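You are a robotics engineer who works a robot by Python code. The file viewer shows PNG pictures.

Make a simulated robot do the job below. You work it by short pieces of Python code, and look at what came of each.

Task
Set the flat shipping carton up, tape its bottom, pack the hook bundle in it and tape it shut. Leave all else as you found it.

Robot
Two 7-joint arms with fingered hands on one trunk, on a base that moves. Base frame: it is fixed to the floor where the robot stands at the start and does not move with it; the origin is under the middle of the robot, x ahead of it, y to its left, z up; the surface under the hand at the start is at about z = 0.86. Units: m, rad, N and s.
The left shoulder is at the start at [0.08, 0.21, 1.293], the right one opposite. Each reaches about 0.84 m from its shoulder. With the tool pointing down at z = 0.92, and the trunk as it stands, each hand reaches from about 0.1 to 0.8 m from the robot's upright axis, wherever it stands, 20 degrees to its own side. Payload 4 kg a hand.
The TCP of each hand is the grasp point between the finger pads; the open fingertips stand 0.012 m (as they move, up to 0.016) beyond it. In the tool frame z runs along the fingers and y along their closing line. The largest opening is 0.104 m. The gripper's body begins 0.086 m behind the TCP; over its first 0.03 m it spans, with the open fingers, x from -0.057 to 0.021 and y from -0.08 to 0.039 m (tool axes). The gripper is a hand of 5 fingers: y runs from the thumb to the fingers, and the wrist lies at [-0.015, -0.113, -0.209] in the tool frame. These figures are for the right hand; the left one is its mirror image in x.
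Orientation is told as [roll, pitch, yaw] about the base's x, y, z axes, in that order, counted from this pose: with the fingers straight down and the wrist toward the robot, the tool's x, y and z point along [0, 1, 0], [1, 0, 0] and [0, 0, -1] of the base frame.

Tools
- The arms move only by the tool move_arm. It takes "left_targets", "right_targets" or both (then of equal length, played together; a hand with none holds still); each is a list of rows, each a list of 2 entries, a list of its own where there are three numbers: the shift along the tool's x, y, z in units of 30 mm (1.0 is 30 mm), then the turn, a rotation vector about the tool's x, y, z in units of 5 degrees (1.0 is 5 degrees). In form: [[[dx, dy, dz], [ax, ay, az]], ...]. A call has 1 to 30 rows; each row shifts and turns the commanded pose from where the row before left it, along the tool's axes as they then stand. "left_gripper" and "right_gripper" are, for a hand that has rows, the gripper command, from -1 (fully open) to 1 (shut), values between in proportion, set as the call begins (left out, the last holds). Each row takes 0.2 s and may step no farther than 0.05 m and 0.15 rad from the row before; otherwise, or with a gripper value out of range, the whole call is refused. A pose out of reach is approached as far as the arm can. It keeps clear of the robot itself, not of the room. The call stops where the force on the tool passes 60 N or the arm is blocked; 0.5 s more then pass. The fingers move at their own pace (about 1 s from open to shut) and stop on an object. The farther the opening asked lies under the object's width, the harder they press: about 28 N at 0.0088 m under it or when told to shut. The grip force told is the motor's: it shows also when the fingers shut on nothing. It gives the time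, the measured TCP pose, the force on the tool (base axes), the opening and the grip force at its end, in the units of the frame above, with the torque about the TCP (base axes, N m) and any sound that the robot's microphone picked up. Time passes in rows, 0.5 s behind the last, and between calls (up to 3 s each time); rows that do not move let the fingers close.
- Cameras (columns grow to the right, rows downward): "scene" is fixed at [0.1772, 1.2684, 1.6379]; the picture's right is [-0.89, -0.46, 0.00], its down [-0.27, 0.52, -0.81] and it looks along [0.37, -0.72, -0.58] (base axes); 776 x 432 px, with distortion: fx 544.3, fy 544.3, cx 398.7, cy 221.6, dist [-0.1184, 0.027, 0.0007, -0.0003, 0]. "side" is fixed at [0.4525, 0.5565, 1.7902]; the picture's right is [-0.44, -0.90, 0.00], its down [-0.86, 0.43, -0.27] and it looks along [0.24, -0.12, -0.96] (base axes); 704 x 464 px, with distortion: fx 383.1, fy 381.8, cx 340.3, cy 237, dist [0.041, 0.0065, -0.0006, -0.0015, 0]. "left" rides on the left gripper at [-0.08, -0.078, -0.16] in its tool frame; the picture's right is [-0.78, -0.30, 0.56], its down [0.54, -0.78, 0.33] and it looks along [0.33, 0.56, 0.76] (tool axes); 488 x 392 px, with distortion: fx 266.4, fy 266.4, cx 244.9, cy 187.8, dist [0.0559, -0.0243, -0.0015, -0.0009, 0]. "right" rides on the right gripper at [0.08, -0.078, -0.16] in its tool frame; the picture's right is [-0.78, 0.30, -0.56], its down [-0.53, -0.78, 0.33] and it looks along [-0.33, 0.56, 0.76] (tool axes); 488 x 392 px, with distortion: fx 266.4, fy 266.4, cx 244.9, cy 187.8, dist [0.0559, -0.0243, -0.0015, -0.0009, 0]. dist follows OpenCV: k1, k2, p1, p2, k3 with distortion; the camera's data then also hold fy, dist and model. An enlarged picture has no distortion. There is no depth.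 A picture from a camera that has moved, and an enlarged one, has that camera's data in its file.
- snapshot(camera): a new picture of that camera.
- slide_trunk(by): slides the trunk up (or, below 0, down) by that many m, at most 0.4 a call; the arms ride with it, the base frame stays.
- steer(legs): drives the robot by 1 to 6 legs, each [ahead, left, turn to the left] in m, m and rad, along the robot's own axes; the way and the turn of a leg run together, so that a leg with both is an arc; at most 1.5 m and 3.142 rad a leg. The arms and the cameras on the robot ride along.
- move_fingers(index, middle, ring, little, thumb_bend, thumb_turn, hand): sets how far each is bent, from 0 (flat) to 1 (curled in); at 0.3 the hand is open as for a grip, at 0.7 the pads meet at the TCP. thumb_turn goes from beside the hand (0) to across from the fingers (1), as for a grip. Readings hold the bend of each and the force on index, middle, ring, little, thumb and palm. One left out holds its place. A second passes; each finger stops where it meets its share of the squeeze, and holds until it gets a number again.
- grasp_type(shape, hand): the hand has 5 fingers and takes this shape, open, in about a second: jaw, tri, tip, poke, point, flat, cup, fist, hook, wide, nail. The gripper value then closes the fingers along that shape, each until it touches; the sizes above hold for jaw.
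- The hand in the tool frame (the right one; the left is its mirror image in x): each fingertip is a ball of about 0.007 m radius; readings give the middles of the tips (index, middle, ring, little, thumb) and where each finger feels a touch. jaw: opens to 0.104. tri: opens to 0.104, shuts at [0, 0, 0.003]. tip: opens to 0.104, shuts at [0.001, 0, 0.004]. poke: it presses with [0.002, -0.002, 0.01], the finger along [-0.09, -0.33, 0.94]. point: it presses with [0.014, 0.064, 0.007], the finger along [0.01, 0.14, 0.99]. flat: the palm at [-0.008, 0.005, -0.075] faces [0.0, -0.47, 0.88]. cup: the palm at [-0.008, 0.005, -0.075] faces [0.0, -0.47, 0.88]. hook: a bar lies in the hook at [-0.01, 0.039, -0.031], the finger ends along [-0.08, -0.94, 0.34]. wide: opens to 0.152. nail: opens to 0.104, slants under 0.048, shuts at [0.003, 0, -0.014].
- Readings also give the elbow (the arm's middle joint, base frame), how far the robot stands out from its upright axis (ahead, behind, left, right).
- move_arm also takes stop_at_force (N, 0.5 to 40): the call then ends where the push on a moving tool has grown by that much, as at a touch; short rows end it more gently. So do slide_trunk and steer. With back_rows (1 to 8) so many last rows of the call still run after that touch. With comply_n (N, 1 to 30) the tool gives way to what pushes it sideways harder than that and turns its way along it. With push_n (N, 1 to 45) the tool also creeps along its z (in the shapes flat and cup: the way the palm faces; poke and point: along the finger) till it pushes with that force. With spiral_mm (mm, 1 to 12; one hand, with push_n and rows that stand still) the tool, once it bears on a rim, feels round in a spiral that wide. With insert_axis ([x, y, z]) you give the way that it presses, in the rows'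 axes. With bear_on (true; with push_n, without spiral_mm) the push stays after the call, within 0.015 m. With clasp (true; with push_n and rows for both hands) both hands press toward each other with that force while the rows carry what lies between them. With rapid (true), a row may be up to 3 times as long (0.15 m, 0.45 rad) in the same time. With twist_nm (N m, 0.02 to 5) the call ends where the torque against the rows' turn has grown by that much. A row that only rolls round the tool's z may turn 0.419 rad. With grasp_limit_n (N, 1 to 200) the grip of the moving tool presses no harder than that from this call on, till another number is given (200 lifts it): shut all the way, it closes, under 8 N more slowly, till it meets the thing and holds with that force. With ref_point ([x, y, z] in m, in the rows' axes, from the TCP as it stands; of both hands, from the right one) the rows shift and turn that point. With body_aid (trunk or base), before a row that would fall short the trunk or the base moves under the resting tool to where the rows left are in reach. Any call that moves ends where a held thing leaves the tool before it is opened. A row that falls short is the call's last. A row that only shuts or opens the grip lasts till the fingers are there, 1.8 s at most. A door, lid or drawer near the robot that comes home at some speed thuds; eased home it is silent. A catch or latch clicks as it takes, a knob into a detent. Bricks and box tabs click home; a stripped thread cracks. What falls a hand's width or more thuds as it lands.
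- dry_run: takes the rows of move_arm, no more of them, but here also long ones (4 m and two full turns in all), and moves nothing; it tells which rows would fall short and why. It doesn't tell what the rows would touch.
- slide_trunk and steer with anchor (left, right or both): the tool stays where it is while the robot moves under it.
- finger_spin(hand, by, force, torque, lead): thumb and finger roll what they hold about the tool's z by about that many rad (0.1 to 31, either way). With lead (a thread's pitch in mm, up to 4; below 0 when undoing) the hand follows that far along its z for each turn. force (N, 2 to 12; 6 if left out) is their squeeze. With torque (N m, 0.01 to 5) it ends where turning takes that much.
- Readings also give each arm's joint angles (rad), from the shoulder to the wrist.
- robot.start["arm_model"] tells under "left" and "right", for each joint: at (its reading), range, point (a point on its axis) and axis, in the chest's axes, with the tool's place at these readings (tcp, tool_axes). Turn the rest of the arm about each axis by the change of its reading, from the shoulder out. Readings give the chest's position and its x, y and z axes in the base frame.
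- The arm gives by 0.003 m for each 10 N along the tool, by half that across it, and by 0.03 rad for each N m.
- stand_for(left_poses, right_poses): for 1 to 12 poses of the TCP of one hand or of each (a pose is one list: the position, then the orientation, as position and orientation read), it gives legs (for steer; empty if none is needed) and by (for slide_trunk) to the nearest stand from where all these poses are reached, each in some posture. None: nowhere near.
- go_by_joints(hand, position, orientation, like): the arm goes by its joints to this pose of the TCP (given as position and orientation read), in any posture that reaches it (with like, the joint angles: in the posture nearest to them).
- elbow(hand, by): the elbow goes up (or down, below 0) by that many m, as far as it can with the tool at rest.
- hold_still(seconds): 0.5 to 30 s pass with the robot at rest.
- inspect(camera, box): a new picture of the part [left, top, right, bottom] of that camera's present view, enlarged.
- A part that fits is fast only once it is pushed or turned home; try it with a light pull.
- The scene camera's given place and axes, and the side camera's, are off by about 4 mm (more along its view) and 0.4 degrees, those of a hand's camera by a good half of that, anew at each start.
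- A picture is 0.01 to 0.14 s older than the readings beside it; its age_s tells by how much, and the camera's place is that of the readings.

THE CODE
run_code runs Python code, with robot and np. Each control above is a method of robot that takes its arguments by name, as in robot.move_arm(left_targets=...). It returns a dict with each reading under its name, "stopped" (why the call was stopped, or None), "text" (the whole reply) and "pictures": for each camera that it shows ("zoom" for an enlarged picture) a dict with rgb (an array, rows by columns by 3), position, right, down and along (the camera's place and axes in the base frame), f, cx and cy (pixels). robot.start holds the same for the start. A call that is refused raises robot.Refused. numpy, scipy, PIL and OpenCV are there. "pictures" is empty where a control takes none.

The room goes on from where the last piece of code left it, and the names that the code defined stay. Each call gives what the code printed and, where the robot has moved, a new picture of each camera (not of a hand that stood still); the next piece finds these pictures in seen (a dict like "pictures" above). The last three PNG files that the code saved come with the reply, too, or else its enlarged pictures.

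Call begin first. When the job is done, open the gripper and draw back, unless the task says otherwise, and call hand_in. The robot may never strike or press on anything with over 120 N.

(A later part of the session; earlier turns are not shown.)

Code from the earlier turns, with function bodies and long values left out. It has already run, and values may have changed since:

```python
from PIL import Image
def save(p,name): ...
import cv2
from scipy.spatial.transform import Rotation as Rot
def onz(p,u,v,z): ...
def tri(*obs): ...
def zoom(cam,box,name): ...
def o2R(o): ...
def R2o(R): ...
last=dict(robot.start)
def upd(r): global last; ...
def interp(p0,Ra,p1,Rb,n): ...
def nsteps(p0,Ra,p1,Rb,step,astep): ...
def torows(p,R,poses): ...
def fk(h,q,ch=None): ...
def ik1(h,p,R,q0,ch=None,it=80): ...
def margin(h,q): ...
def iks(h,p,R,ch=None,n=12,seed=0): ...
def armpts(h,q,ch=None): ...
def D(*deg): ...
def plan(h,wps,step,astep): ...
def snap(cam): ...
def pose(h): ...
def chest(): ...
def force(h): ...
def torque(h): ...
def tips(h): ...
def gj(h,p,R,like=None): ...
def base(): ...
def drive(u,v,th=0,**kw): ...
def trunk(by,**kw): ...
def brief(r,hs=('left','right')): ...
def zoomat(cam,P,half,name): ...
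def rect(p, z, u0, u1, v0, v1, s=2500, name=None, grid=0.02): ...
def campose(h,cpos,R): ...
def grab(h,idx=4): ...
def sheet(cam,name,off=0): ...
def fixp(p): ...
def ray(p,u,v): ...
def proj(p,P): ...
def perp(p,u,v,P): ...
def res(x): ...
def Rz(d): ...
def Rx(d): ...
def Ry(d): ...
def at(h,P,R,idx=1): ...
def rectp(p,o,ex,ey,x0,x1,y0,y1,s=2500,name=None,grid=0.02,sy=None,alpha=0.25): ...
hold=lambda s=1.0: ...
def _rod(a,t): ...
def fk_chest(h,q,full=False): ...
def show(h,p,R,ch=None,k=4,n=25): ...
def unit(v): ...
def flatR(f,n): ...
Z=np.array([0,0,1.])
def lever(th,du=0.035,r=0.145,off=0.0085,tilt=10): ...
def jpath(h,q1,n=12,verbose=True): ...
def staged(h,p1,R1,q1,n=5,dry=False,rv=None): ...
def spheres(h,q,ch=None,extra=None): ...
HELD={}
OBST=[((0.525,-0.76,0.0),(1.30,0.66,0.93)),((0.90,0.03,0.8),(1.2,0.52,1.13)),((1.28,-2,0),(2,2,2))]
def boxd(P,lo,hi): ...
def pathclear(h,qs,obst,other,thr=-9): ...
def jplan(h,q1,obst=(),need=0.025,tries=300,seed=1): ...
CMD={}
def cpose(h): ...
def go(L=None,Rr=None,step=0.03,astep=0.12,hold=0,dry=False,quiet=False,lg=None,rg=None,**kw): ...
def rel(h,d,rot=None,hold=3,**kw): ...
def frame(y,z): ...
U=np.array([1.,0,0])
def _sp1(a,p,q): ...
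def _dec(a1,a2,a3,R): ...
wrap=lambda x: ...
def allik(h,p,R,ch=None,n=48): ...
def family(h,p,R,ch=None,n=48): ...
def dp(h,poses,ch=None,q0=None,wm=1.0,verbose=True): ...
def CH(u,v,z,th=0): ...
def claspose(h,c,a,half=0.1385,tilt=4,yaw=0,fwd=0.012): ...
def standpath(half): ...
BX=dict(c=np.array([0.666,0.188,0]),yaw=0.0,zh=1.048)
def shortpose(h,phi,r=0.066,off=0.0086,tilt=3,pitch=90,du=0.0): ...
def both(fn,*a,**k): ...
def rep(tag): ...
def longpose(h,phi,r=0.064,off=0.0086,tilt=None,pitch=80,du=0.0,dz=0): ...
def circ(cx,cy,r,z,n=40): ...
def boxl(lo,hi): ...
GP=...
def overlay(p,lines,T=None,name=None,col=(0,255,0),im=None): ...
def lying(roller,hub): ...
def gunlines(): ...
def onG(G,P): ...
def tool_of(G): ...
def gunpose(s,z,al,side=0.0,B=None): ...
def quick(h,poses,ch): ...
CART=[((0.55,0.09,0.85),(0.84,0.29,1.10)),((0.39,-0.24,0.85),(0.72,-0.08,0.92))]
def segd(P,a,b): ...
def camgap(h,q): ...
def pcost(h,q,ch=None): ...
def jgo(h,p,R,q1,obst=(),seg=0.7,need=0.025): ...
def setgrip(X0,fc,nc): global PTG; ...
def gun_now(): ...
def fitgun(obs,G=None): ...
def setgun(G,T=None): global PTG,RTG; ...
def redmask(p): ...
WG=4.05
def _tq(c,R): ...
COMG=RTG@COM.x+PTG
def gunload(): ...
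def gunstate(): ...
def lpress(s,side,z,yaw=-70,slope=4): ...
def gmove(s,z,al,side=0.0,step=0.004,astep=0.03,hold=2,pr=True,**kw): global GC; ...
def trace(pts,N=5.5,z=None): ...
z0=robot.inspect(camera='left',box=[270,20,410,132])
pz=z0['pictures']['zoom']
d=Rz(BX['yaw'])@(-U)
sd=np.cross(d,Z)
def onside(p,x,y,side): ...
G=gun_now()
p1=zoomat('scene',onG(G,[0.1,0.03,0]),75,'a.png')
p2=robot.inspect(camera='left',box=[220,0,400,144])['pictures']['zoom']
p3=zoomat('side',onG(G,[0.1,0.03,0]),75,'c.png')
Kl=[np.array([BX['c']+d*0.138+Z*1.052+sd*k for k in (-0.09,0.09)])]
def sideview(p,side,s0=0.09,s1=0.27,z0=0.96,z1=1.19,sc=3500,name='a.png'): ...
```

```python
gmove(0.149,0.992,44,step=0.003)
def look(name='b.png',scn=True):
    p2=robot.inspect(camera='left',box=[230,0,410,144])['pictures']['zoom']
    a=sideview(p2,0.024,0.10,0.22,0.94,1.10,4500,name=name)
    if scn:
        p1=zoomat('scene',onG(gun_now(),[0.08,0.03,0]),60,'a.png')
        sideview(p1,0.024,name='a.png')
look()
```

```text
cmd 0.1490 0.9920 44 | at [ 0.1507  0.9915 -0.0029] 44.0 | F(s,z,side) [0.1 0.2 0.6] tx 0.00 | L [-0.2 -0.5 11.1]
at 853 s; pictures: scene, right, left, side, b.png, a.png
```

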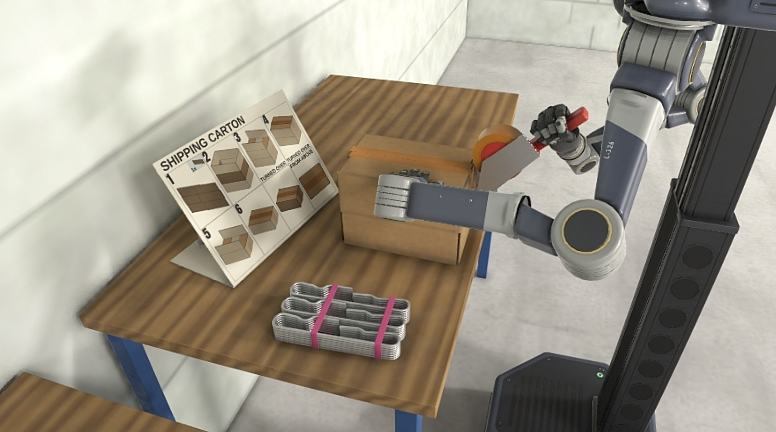

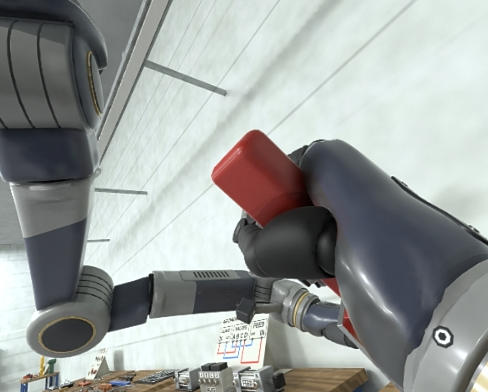

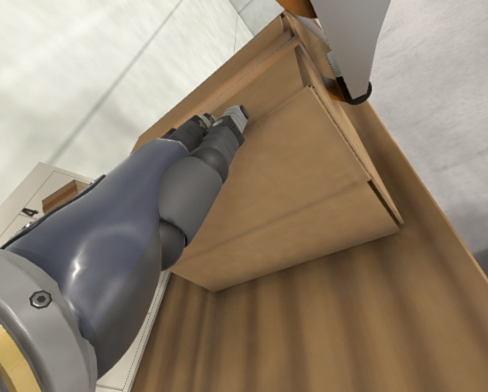

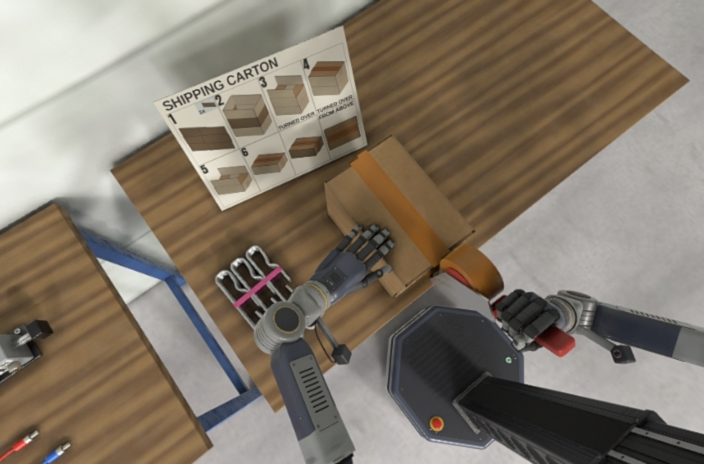

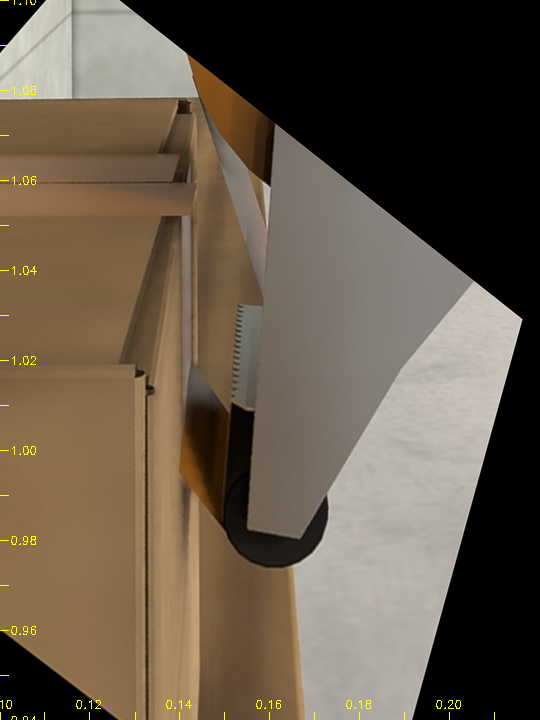

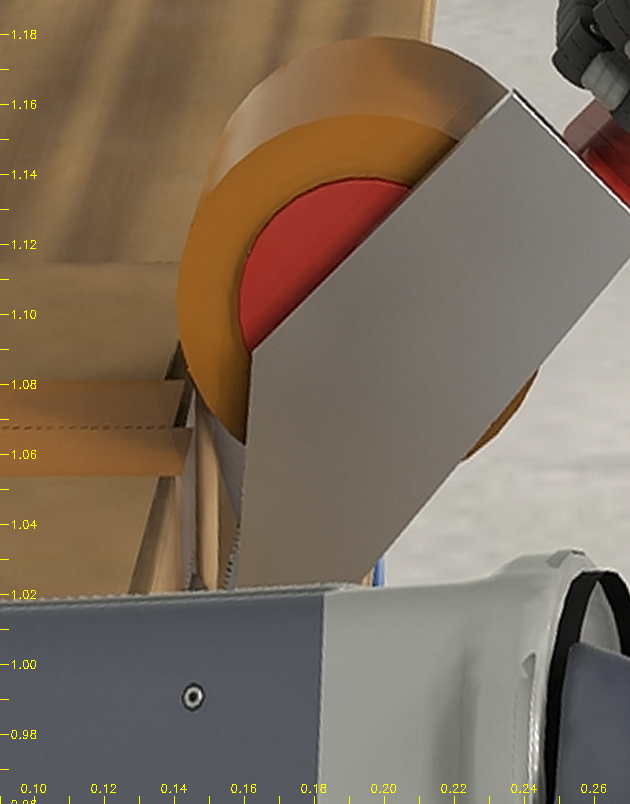

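```python
def fixgun(s,z,al):
    G=gun_now(); st,a=gunstate()
    Rc=Rot.from_rotvec(G[1][:,2]*np.radians(al-a)).as_matrix()
    setgun((G[0]+d*(s-st[0])+Z*(z-st[1]),Rc@G[1]),CMD['right'] if False else None)
    print(gunstate())
fixgun(0.1615,0.985,46)
for s,z,al in [(0.158,0.983,44),(0.1545,0.980,44),(0.1535,0.976,44),(0.153,0.972,43)]:
    f=gmove(s,z,al,step=0.003)
    if np.abs(f).max()>2: print('HALT');break
look(scn=False)
```

```text
PTG [0.2454 0.0396 0.0641] rot [ -7.7   2.6 -14.4]
(array([ 0.1615,  0.985 , -0.0029]), np.float64(45.99999730708518))
cmd 0.1580 0.9830 44 | at [ 0.1597  0.9824 -0.0025] 43.9 | F(s,z,side) [ 0.7  0.9 -0.7] tx -0.06 | L [-0.7 -0.9 12.7]  
cmd 0.1545 0.9800 44 | at [ 0.1549  0.9791 -0.0016] 43.9 | F(s,z,side) [-0.2 -0.4  0.7] tx 0.06 | L [-0.2 -0.2 11.9]  
cmd 0.1535 0.9760 44 | at [ 0.1556  0.9758 -0.0018] 43.9 | F(s,z,side) [ 0.2  0.2 -0.3] tx 0.02 | L [ 0.1 -0.4 11.3]  
cmd 0.1530 0.9720 43 | at [ 0.1528  0.9712 -0.0027] 42.8 | F(s,z,side) [-0.1 -0.4  0.4] tx 0.03 | L [-0.9 -1.3 12.6]
at 858 s; pictures: scene, right, side, b.png
```

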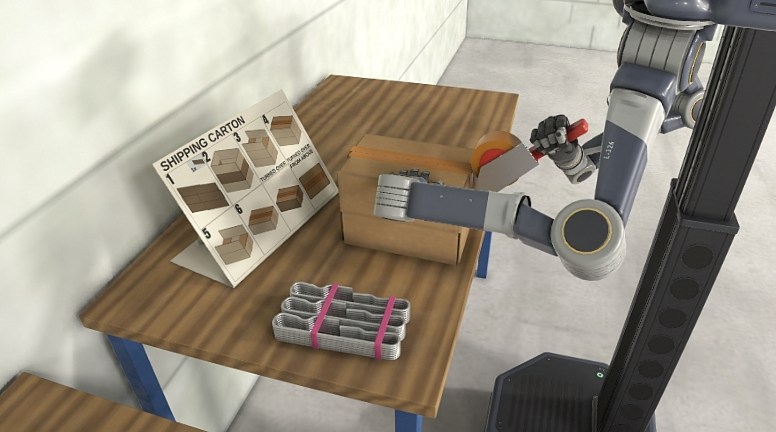

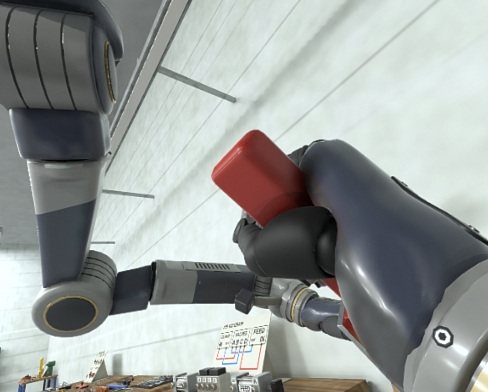

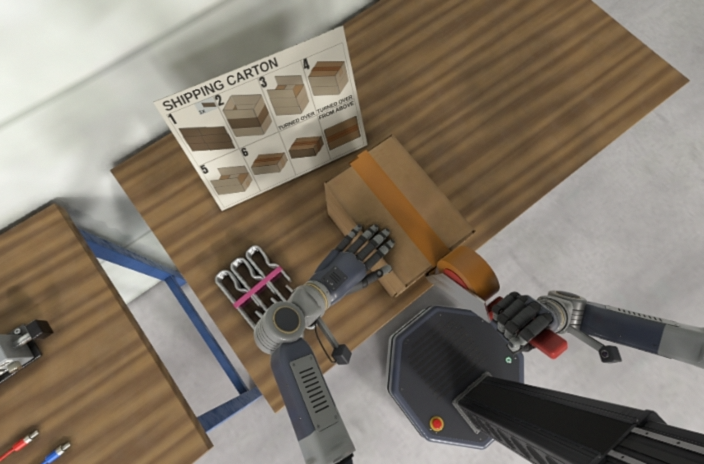

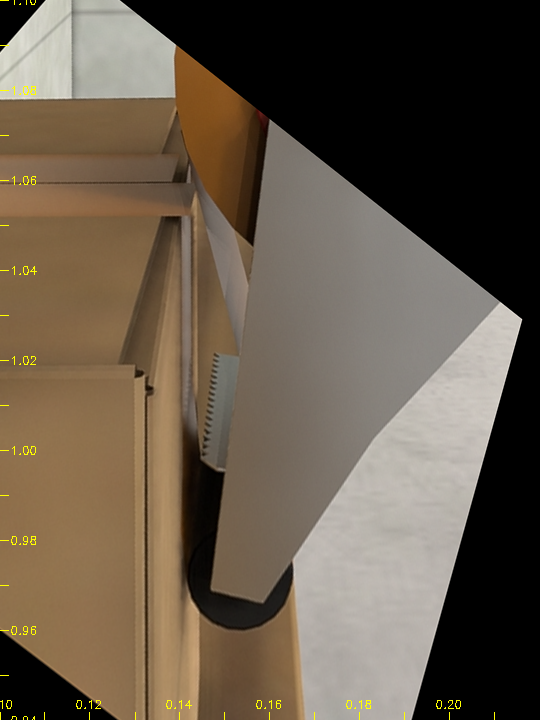

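```python
for s,z,al in [(0.153,0.971,45),(0.153,0.971,47),(0.153,0.971,49),(0.153,0.971,51)]:
    f=gmove(s,z,al,step=0.003); print(force('right')+[0,0,WG], [k for k in last if 'sound' in k or 'heard' in k])
    if np.abs(f).max()>3: print('HALT');break
look(scn=False)
```

```text
cmd 0.1530 0.9710 45 | at [ 0.1544  0.971  -0.002 ] 44.6 | F(s,z,side) [ 0.4  0.6 -0.9] tx -0.04 | L [ 0.2 -0.9 13. ]  
[-0.1779 -0.8822  0.75  ] ['heard']
cmd 0.1530 0.9710 47 | at [ 0.1545  0.9704 -0.0011] 46.9 | F(s,z,side) [0.6 0.4 0.2] tx 0.04 | L [-1.3  0.7 13.2]  
[-0.5684  0.2166  0.45  ] ['heard']
cmd 0.1530 0.9710 49 | at [ 0.1571  0.9695 -0.0014] 49.1 | F(s,z,side) [3.  3.3 0.1] tx -0.04 | L [ 0.8  1.  12.1]  
[-4.0397  0.2025  2.65  ] ['heard']
HALT
at 862 s; pictures: scene, right, left, side, b.png
```

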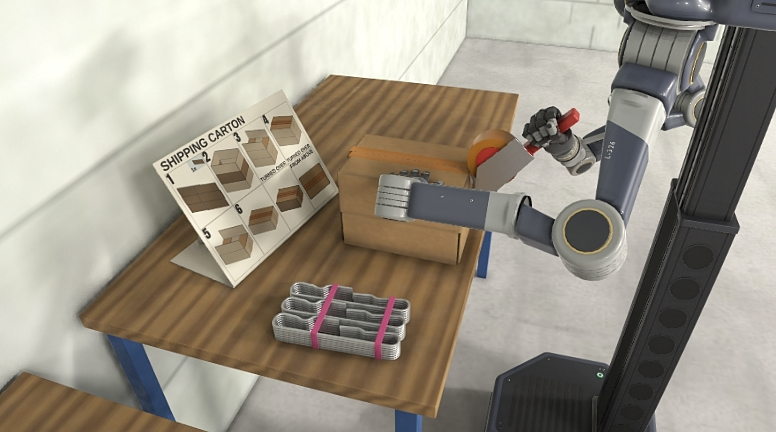

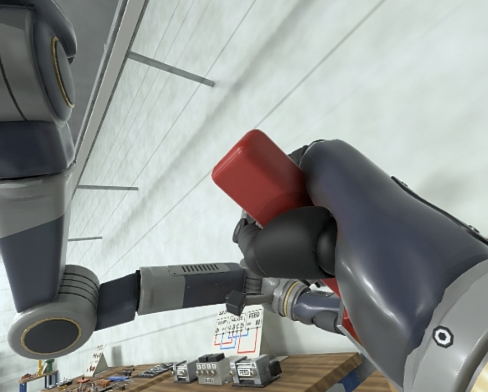

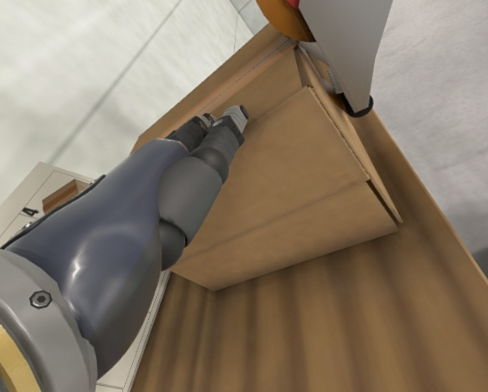

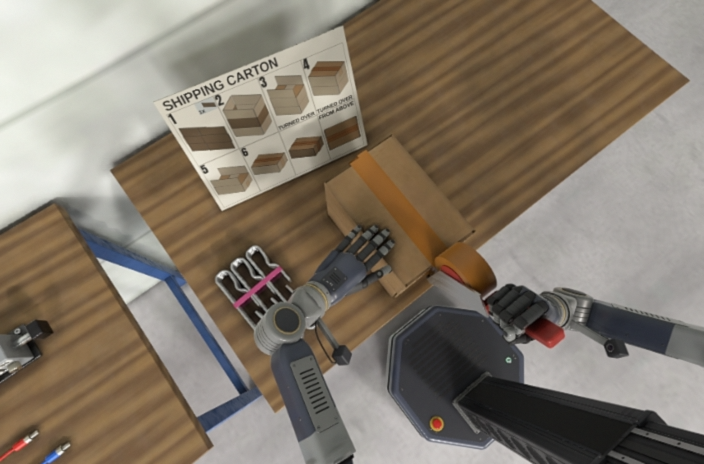

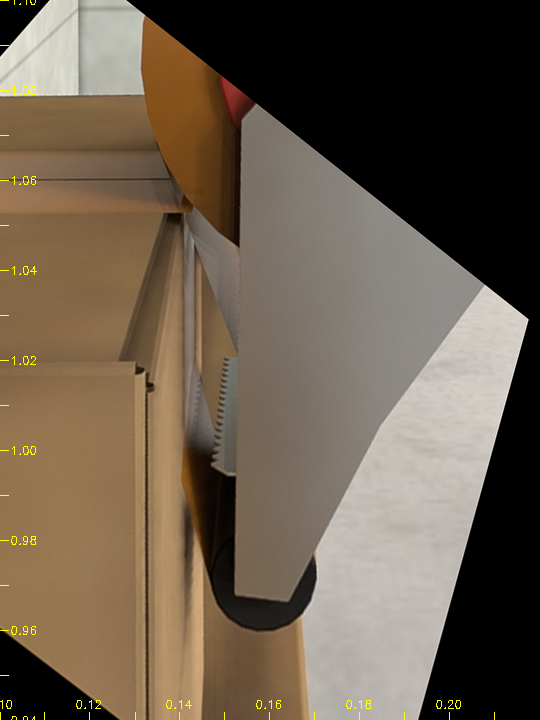

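```python
print(last['heard'])
def gmove(s,z,al,side=0.0,step=0.004,astep=0.03,hold=2,pr=True,**kw):
    global GC
    r=go(Rr=tool_of(gunpose(s,z,al,side)),step=step,astep=astep,hold=hold,quiet=True,**kw);GC=[s,z,al,side]
    st,a=gunstate();f,tx=gunload()
    if pr: print('cmd %.4f %.4f %.1f'%(s,z,al),'| at',st,'%.1f'%a,'| F(s,z,side)',f.round(1),'tx %.2f'%tx,'| L',force('left').round(1),r['stopped'] or '',r.get('heard') or '')
    return f
for s,z,al in [(0.153,0.971,47),(0.151,0.970,46.5),(0.149,0.970,46.5)]:
    f=gmove(s,z,al,step=0.003)
    if np.abs(f).max()>3: print('HALT');break
look(scn=False)
```

```text
rip
cmd 0.1530 0.9710 47.0 | at [ 0.1555  0.9693 -0.0029] 47.1 | F(s,z,side) [1.5 1.2 1.1] tx 0.07 | L [ 0.7 -1.7 11.1]  
cmd 0.1510 0.9700 46.5 | at [ 0.1556  0.9698 -0.0027] 46.4 | F(s,z,side) [ 2.5  2.  -0.2] tx -0.05 | L [ 1.6  0.5 12.2]  
  !! off right 0.0071 0.003
cmd 0.1490 0.9700 46.5 | at [ 0.1551  0.9702 -0.0033] 46.4 | F(s,z,side) [3.4 3.  0.2] tx -0.06 | L [ 0.8  0.5 12.4]  
HALT
at 866 s; pictures: scene, right, side, b.png
```

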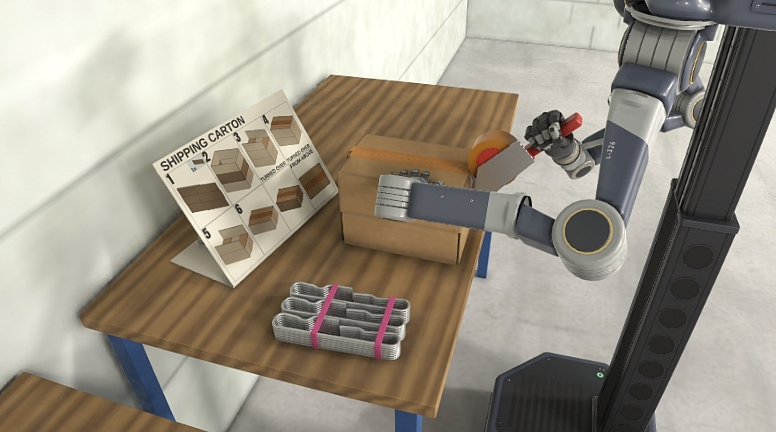

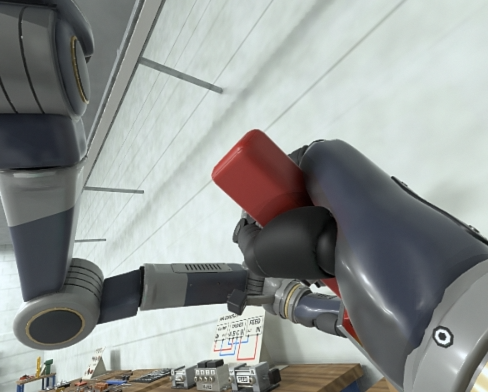

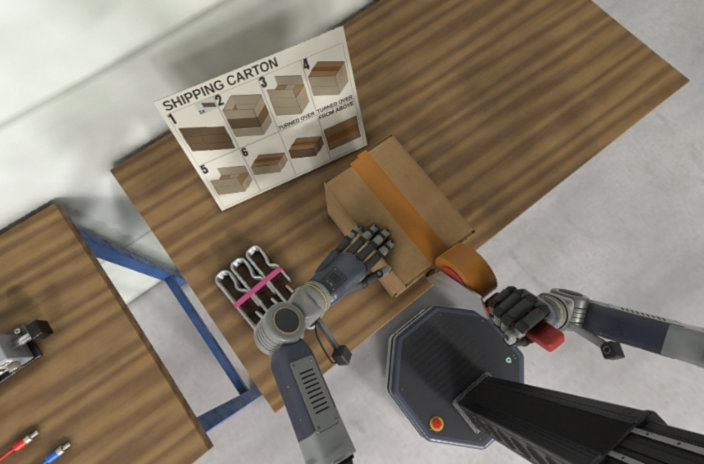

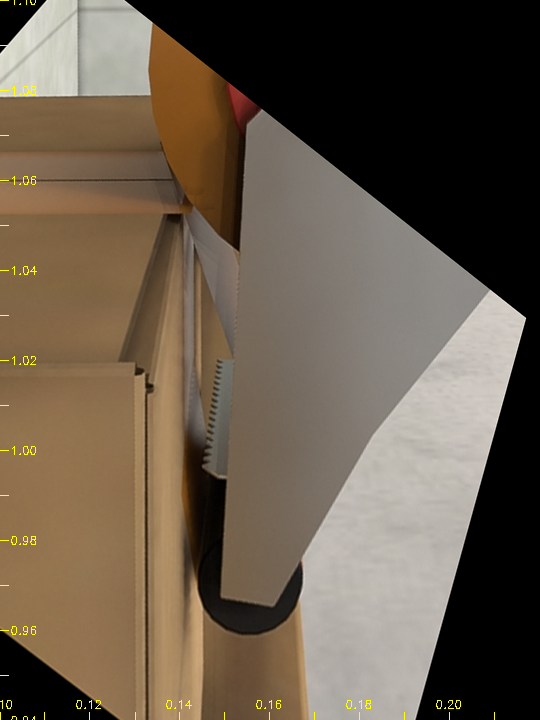

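```python
for s,z,al in [(0.158,0.972,45),(0.168,0.980,44)]:
    f=gmove(s,z,al,step=0.003)
look(scn=False)
```

```text
cmd 0.1580 0.9720 45.0 | at [ 0.1622  0.9704 -0.0007] 45.1 | F(s,z,side) [0.2 0.1 0.1] tx -0.02 | L [-1.3  0.4 11.7]  
cmd 0.1680 0.9800 44.0 | at [ 0.1697  0.9807 -0.0017] 43.8 | F(s,z,side) [ 0.6  0.7 -0.4] tx -0.03 | L [-0.5 -1.6 12.9]
at 869 s; pictures: scene, right, side, b.png
```

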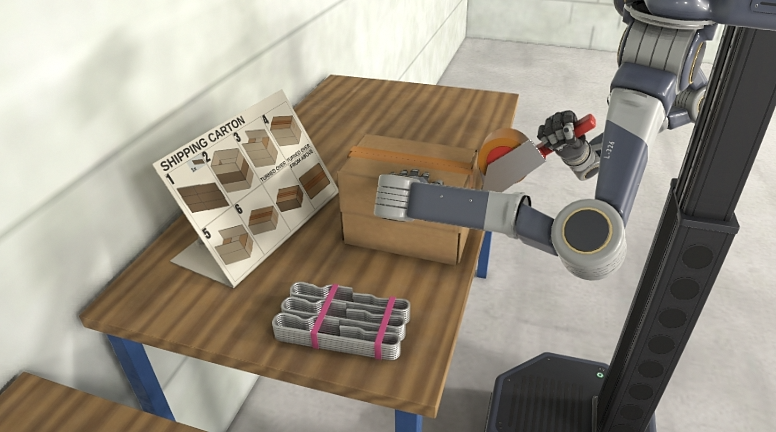

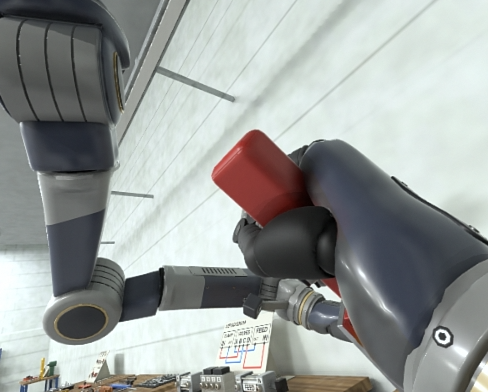

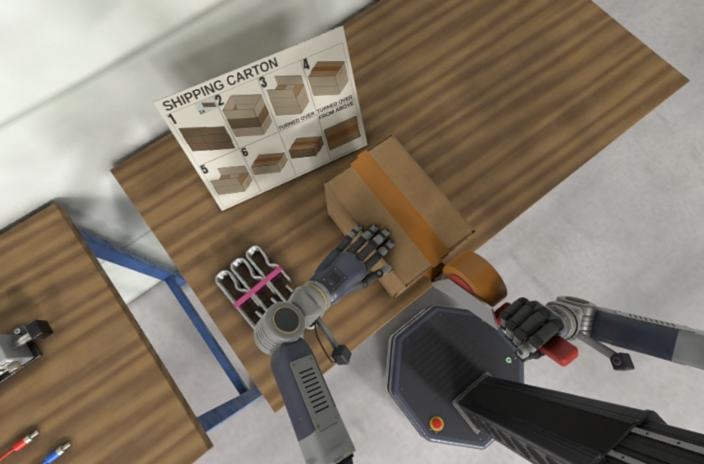

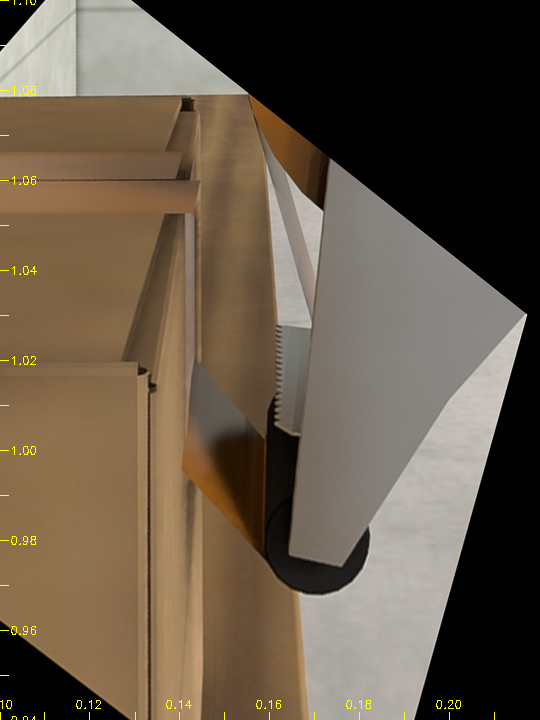

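```python
for s,z,al in [(0.160,0.988,46),(0.153,0.990,48),(0.152,0.990,51),(0.152,0.990,53),(0.152,0.990,55)]:
    f=gmove(s,z,al,step=0.003)
    if np.abs(f).max()>3: print('HALT');break
look(scn=False)
```

```text
cmd 0.1600 0.9880 46.0 | at [ 0.1596  0.9882 -0.0027] 45.6 | F(s,z,side) [ 0.1 -0.2 -0.8] tx -0.00 | L [ 0.1 -1.2 13.5]  
cmd 0.1530 0.9900 48.0 | at [ 0.1531  0.9896 -0.0032] 47.8 | F(s,z,side) [-0.2 -0.5 -0.8] tx 0.00 | L [ 0.1 -0.6 13. ]  
cmd 0.1520 0.9900 51.0 | at [ 0.1528  0.9904 -0.001 ] 50.8 | F(s,z,side) [0.2 0.1 0.2] tx -0.01 | L [-0.  -0.5 12.5]  
cmd 0.1520 0.9900 53.0 | at [ 0.1539  0.9913 -0.0025] 52.8 | F(s,z,side) [2.1 2.2 0. ] tx -0.02 | L [ 0.1 -0.7 10.7]  
cmd 0.1520 0.9900 55.0 | at [ 0.1565  0.9908 -0.0025] 55.1 | F(s,z,side) [2.9 3.5 0.6] tx 0.05 | L [ 1.2  0.3 11.2]  
HALT
at 878 s; pictures: scene, right, side, b.png
```

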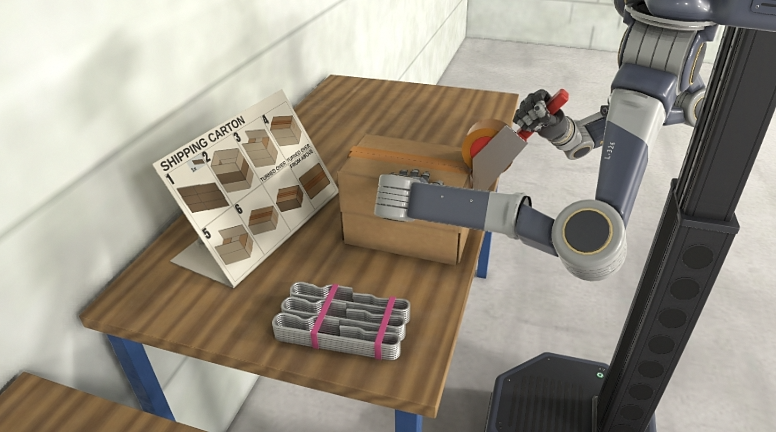

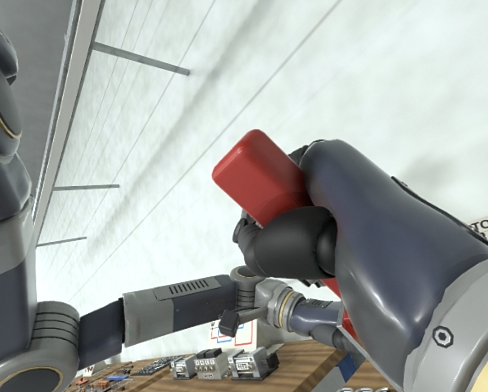

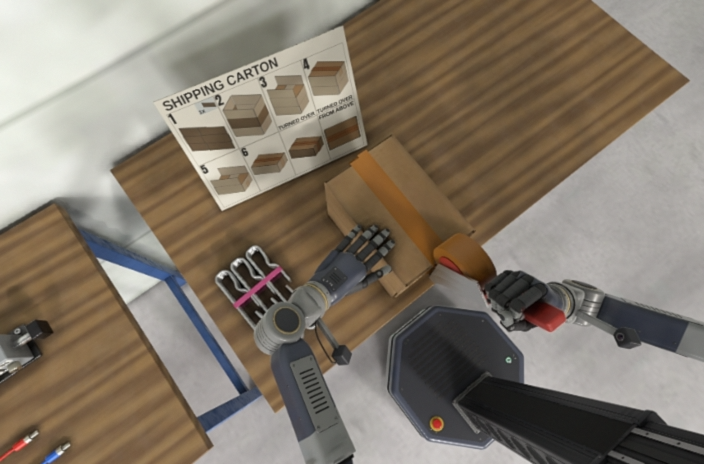

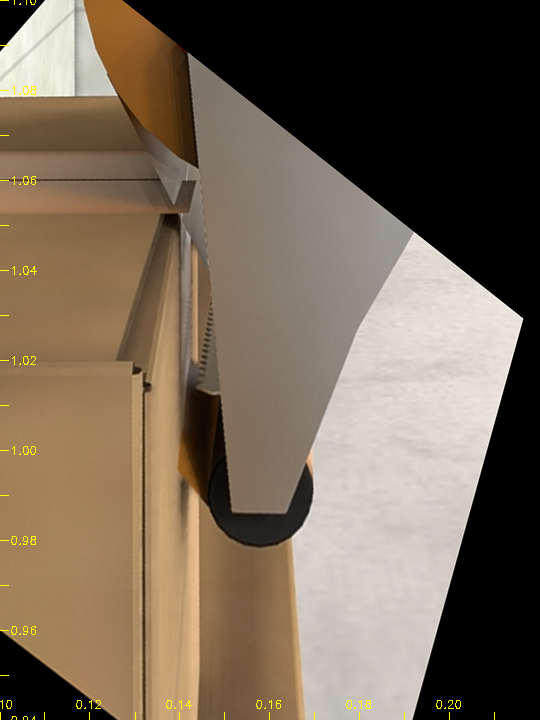

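```python
def meanload(n=6):
    Fs=[];Ts=[]
    for i in range(n):
        r=upd(robot.hold_still(seconds=0.5)); Fs.append(force('right'));Ts.append(torque('right'))
    p,R=pose('right');G=gun_now();F=np.mean(Fs,0)+[0,0,WG];T=np.mean(Ts,0)-np.cross(onG(G,COMG)-p,[0,0,-WG])
    Tr=T+np.cross(p-G[0],F)
    return np.array([F@d,F@Z,F@sd]),Tr@sd,Tr@G[1][:,0]
print(meanload())
gmove(0.154,0.990,50,step=0.003)
print(meanload())
look(scn=False)
```

```text
(array([4.1356, 3.7167, 0.2481]), np.float64(-0.2988620895804572), np.float64(0.04010778213213785))
cmd 0.1540 0.9900 50.0 | at [ 0.1554  0.9889 -0.0017] 49.9 | F(s,z,side) [0.5 0.4 0.1] tx -0.05 | L [ 0.5  0.4 11.1]  
(array([ 0.16  , -0.1167, -0.1413]), np.float64(-0.04521739583451035), np.float64(0.003382589712507675))
at 886 s; pictures: scene, right, left, side, b.png
```

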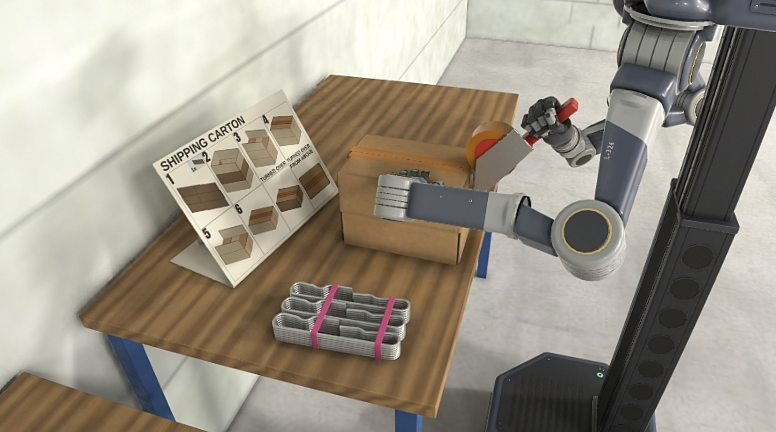

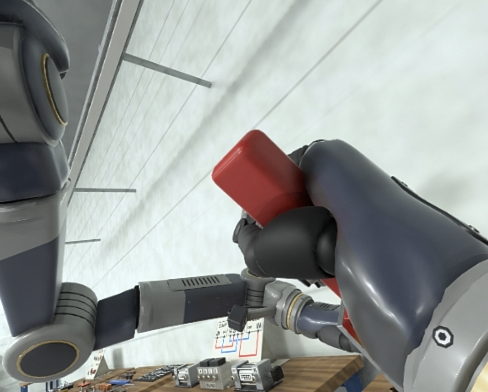

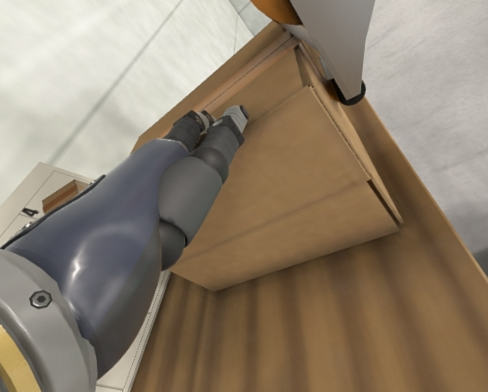

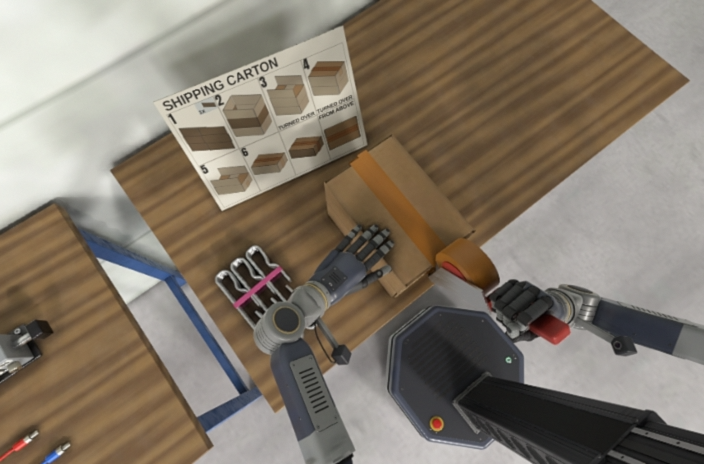

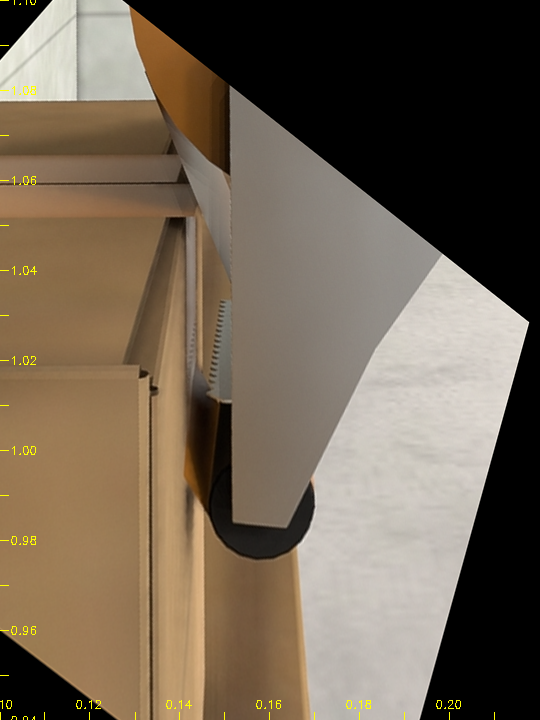

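```python
fixgun(0.158,0.987,50.5)
gmove(0.158,0.998,30,step=0.004)
for s in [0.153,0.150,0.148,0.146,0.144]:
    f=gmove(s,1.001,28,step=0.003)
    if f[0]>2.8: break
for z in [1.008,1.016,1.024,1.032,1.038]:
    f=gmove(s,z,28,step=0.003)
    s+=float(np.clip(0.6*0.0014*(f[0]-3.5),-0.002,0.002))
    if np.abs(f).max()>8: print('HALT');break
gmove(0.162,1.026,32,step=0.003)
look(scn=False)
```

```text
PTG [0.2457 0.0403 0.0641] rot [ -7.7   2.7 -14.9]
(array([ 0.158 ,  0.987 , -0.0018]), np.float64(50.50001116713133))
cmd 0.1580 0.9980 30.0 | at [ 0.1601  0.9977 -0.0031] 30.0 | F(s,z,side) [-0.7 -0.6  0.4] tx 0.05 | L [ 0.  -1.3 12.7]  
cmd 0.1530 1.0010 28.0 | at [ 0.1551  0.9997 -0.0017] 28.1 | F(s,z,side) [-0.4 -0.4  0.5] tx 0.03 | L [ 0.5 -0.6 12.3]  
cmd 0.1500 1.0010 28.0 | at [ 0.1507  0.9988 -0.0012] 28.1 | F(s,z,side) [0.3 0.2 1. ] tx 0.04 | L [-0.4 -0.7 13.2]  
cmd 0.1480 1.0010 28.0 | at [ 0.1499  0.9996 -0.0013] 28.4 | F(s,z,side) [1.8 0.4 0.1] tx -0.01 | L [-0.  -0.2 11. ]  
cmd 0.1460 1.0010 28.0 | at [ 0.1499  0.998  -0.0031] 28.6 | F(s,z,side) [2.8 0.4 0.4] tx 0.03 | L [ 1.  -0.  12.5]  
cmd 0.1440 1.0010 28.0 | at [ 0.1495  0.9983 -0.0032] 28.7 | F(s,z,side) [ 2.7  0.2 -0. ] tx 0.04 | L [ 0.4  0.2 12.6]  
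cmd 0.1440 1.0080 28.0 | at [ 0.1487  1.0058 -0.0028] 28.8 | F(s,z,side) [ 1.9 -0.5 -0.5] tx -0.01 | L [ 0.6 -1.6 11. ]  
cmd 0.1427 1.0160 28.0 | at [ 0.1486  1.0126 -0.0024] 28.8 | F(s,z,side) [2.5 0.1 0.1] tx 0.03 | L [ 1.   0.1 12.4]  
cmd 0.1418 1.0240 28.0 | at [ 0.1459  1.0208 -0.0018] 28.8 | F(s,z,side) [ 2.  -0.5  0.3] tx 0.02 | L [ 0.2 -0.5 12.3]  
cmd 0.1405 1.0320 28.0 | at [ 0.146   1.0286 -0.003 ] 28.7 | F(s,z,side) [ 2.3 -0.2  0.4] tx 0.05 | L [-0.3  0.4 11.8]  
cmd 0.1395 1.0380 28.0 | at [ 0.145   1.0345 -0.0047] 28.8 | F(s,z,side) [ 3.2  0.1 -0.8] tx -0.01 | L [ 0.3 -0.1 12.5]  
cmd 0.1620 1.0260 32.0 | at [ 0.1636  1.026  -0.0025] 31.8 | F(s,z,side) [-0.  -0.1 -0.5] tx 0.03 | L [ 0.7 -0.5 10.9]
at 905 s; pictures: scene, right, side, b.png
```

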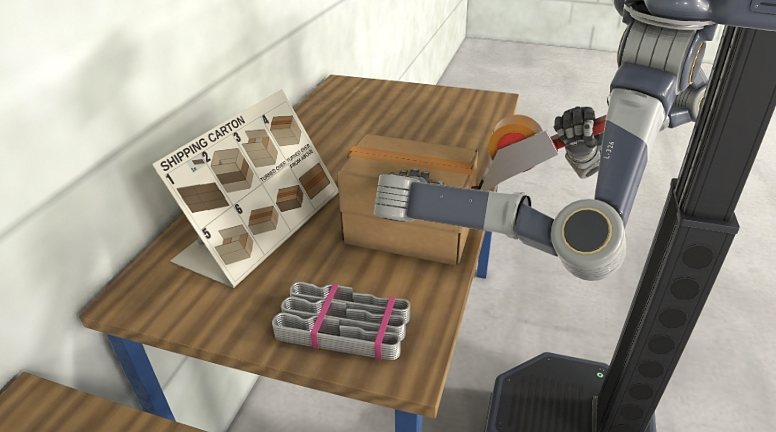

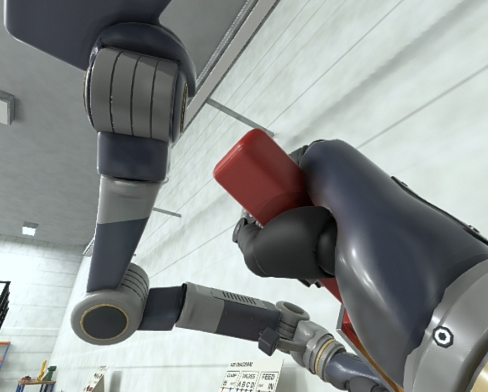

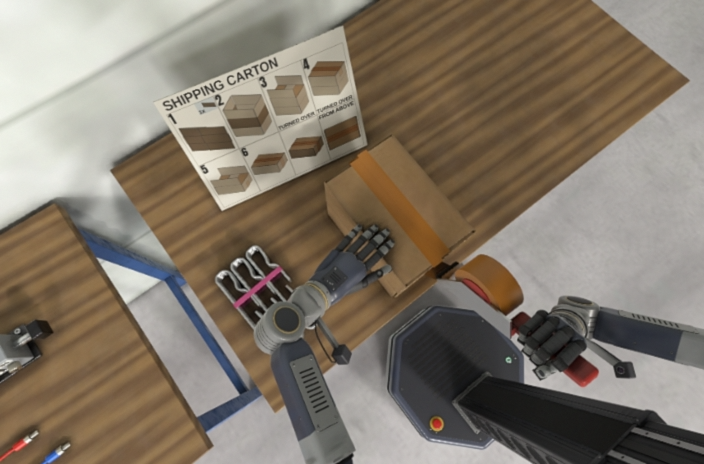

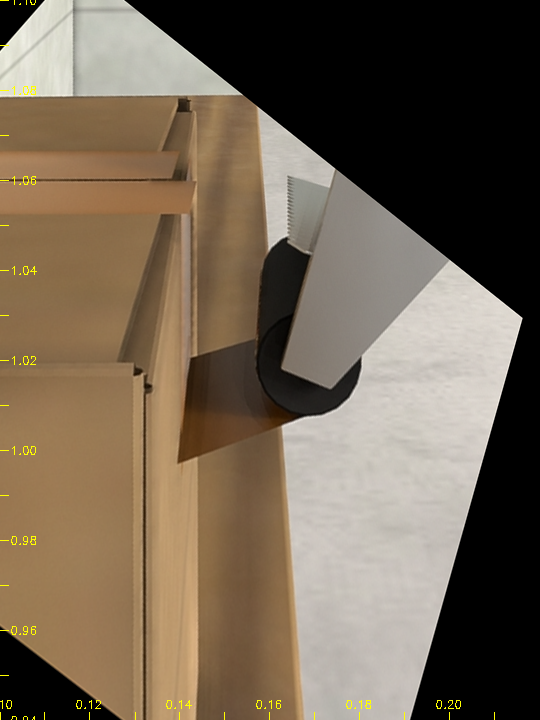

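```python
G=gun_now()
p1=zoomat('scene',onG(G,[0.15,0.03,0]),80,'a.png')
p2=robot.inspect(camera='left',box=[270,0,410,112])['pictures']['zoom']; save(p2,'b.png')
p3=zoomat('side',onG(G,[0.15,0.03,0]),90,'c.png')
for p_ in (p1,p2,p3): print({k:proj(p_,onG(G,GP[k])).round(0) for k in ('roller2','blade2','blade','plA','plB','hend')})
print(last['right_finger forces'],last['right_bend'])
```

```text
{'roller2': array([[214., 335.]]), 'blade2': array([[214., 305.]]), 'blade': array([[224., 276.]]), 'plA': array([[394., 185.]]), 'plB': array([[424., 250.]]), 'hend': array([[569., 156.]])}
{'roller2': array([[249., 182.]]), 'blade2': array([[180.,  83.]]), 'blade': array([[146.,  25.]]), 'plA': array([[  825., -2350.]]), 'plB': array([[ 1271., -1779.]]), 'hend': array([[  4903., -10378.]])}
{'roller2': array([[183., 148.]]), 'blade2': array([[190., 138.]]), 'blade': array([[240., 100.]]), 'plA': array([[367., 265.]]), 'plB': array([[367., 306.]]), 'hend': array([[566., 401.]])}
[25.9, 7.4, 10.7, 7.2, 19.8, 55.9] [0.91, 0.94, 0.92, 0.9, 0.82, 0.93]
at 905 s; pictures: a.png, b.png, c.png
```

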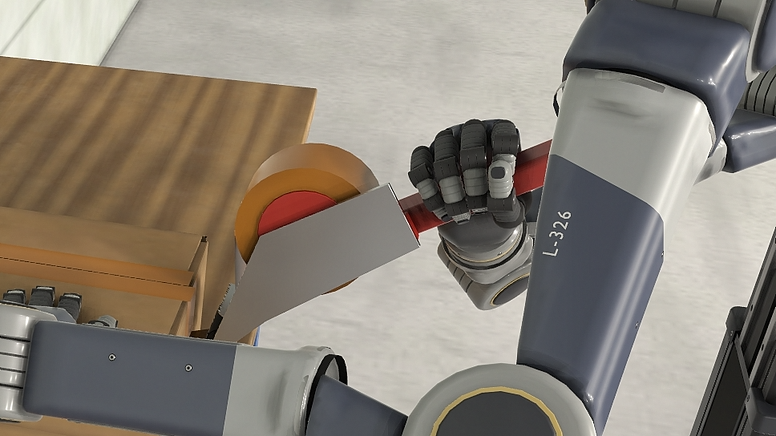

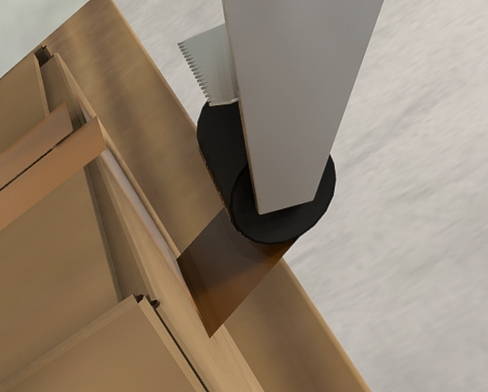

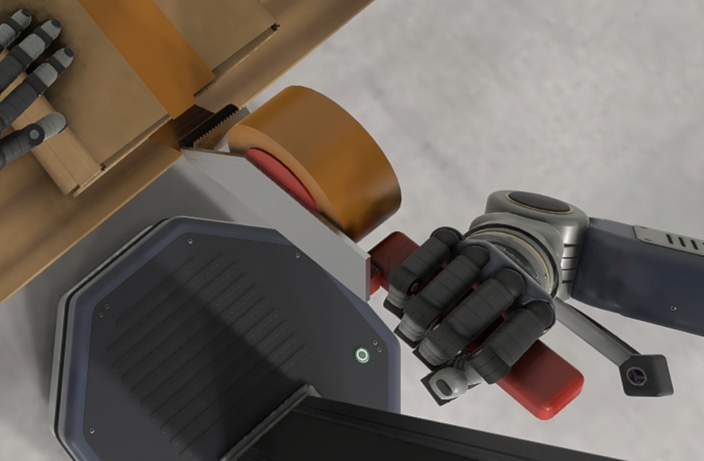

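```python
GP['blade']=np.array([0.0103,0.0239,-0.025]);GP['blade2']=np.array([0.0103,0.0239,0.025])
Gn=fitgun([(p1,'plA',388,184),(p1,'plB',421,246),(p2,'roller2',283,190),(p2,'blade2',209,103),(p2,'blade',178,43),(p3,'plA',365,256),(p3,'plB',365,301),(p3,'blade',232,105)])
setgun(Gn); print(gunstate(), Gn[1])
print(OBST); print(CART); print(HELD)
```

```text
rms mm 1.76 shift [0.002  0.0002 0.0003] rot deg [1.6 3.2 0.3]
PTG [0.2463 0.0321 0.0657] rot [ -6.3   2.  -18.2]
(array([0.1678, 1.0202, 0.0012]), np.float64(35.04869036068911)) [[-0.8188  0.5739  0.0155]
 [-0.0026 -0.0307  0.9995]
 [ 0.5741  0.8183  0.0266]]
[((0.525, -0.76, 0.0), (1.3, 0.66, 0.93)), ((0.9, 0.03, 0.8), (1.2, 0.52, 1.13)), ((1.28, -2, 0), (2, 2, 2))]
[((0.55, 0.09, 0.85), (0.84, 0.29, 1.1)), ((0.39, -0.24, 0.85), (0.72, -0.08, 0.92))]
{'right': [(array([-0.2315, -0.0779, -0.0824]), 0.03), (array([-0.1405,  0.    , -0.0688]), 0.06), (array([ 0.0352,  0.0101, -0.0624]), 0.025)]}
at 905 s; pictures: none, as the robot has not moved
```

```python
from scipy.optimize import minimize
def gpose(s,z,side,al,psi,rho=0):
    p,R=gunpose(s,z,al); return p+sd*side,Rz(psi)@Rot.from_rotvec(d*np.radians(rho)).as_matrix()@R
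th_=np.linspace(0,2*np.pi,48,endpoint=False)
GH=np.vstack([np.c_[0.1062+0.058*np.cos(th_),0.0575+0.058*np.sin(th_),np.full(48,k)] for k in(-0.029,0.03)]+
  [np.c_[0.012*np.cos(th_[::3]),0.012*np.sin(th_[::3]),np.full(16,k)] for k in(-0.027,0.03)]+
  [np.array([[x,y,k] for x,y in [(0.0103,0.0239),(0.027,0.024),(0.034,0.037),(0.041,0.049),(0.046,0.058),(0.05,0.066),(0.182,0.07),(0.182,0.01),(0.04,-0.005)] for k in(-0.027,0.03)])])
def gclear(G,top=1.056,wall=0.141):
    Pw=GH@G[1].T+G[0]-BX['c']; a=Pw@d-wall; b=Pw[:,2]-top
    return np.min(np.where((a>0)&(b>0),np.hypot(a,b),np.maximum(a,b)))
AN=BX['c']+d*0.140+Z*0.997
def spangeo(G,A=None):
    a=G[1].T@((AN if A is None else A)-G[0]); r=np.hypot(a[0],a[1]); 
    if r<0.0125: return 180,0,0,0
    L=np.sqrt(r*r-0.012**2); ang=np.degrees(np.arctan2(a[1],a[0])-np.arcsin(0.012/r))
    return ang,L,a[2]*0.023/L,np.hypot(L,a[2])
for psi in (-30,-45,-60,-75,-90):
  for al in (65,90,115):
    def f(x):
        G=gpose(x[0],x[1],x[2],al,psi); ang,L,lat,tot=spangeo(G)
        return tot+50*max(0,0.004-gclear(G))+0.01*max(0,ang-28)+50*max(0,0.034-L)+50*max(0,abs(lat)-0.019)
    best=min((minimize(f,[0.18+k,0.95,k2],method='Nelder-Mead',options=dict(xatol=1e-4,fatol=1e-5)) for k in(0,0.02) for k2 in (-0.03,0,0.03)),key=lambda r:r.fun)
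    G=gpose(*best.x,al,psi); print(psi,al,best.x.round(3),np.round(spangeo(G),3),round(gclear(G),4))
```

```text
-30 65 [ 0.216  0.854 -0.093] [28.     0.144  0.019  0.187] 0.004
-30 90 [ 0.26   0.883 -0.059] [27.982  0.136  0.019  0.176] 0.004
-30 115 [ 0.294  0.922 -0.028] [28.     0.14   0.017  0.173] 0.004
-45 65 [ 0.212  0.895 -0.048] [28.     0.103  0.019  0.133] 0.004
-45 90 [ 0.248  0.903 -0.022] [26.864  0.111  0.019  0.144] 0.004
-45 115 [0.276 0.938 0.003] [27.999  0.114  0.019  0.148] 0.004
-60 65 [ 0.204  0.92  -0.018] [28.     0.078  0.019  0.101] 0.004
-60 90 [0.23  0.924 0.008] [27.901  0.089  0.019  0.115] 0.0049
-60 115 [0.248 0.897 0.   ] [-2.627  0.114  0.019  0.147] 0.004
-75 65 [0.191 0.939 0.002] [27.98   0.059  0.019  0.076] 0.004
-75 90 [0.204 0.942 0.024] [25.862  0.067  0.019  0.087] 0.004
-75 115 [0.214 0.956 0.048] [23.975  0.076  0.018  0.096] 0.004
-90 65 [0.175 0.954 0.01 ] [22.219  0.042  0.019  0.055] 0.004
-90 90 [0.175 0.965 0.03 ] [27.78   0.042  0.019  0.055] 0.004
-90 115 [ 0.175  0.965 -0.03 ] [-84.15    0.042   0.019   0.055] 0.004
at 905 s; pictures: none, as the robot has not moved
```

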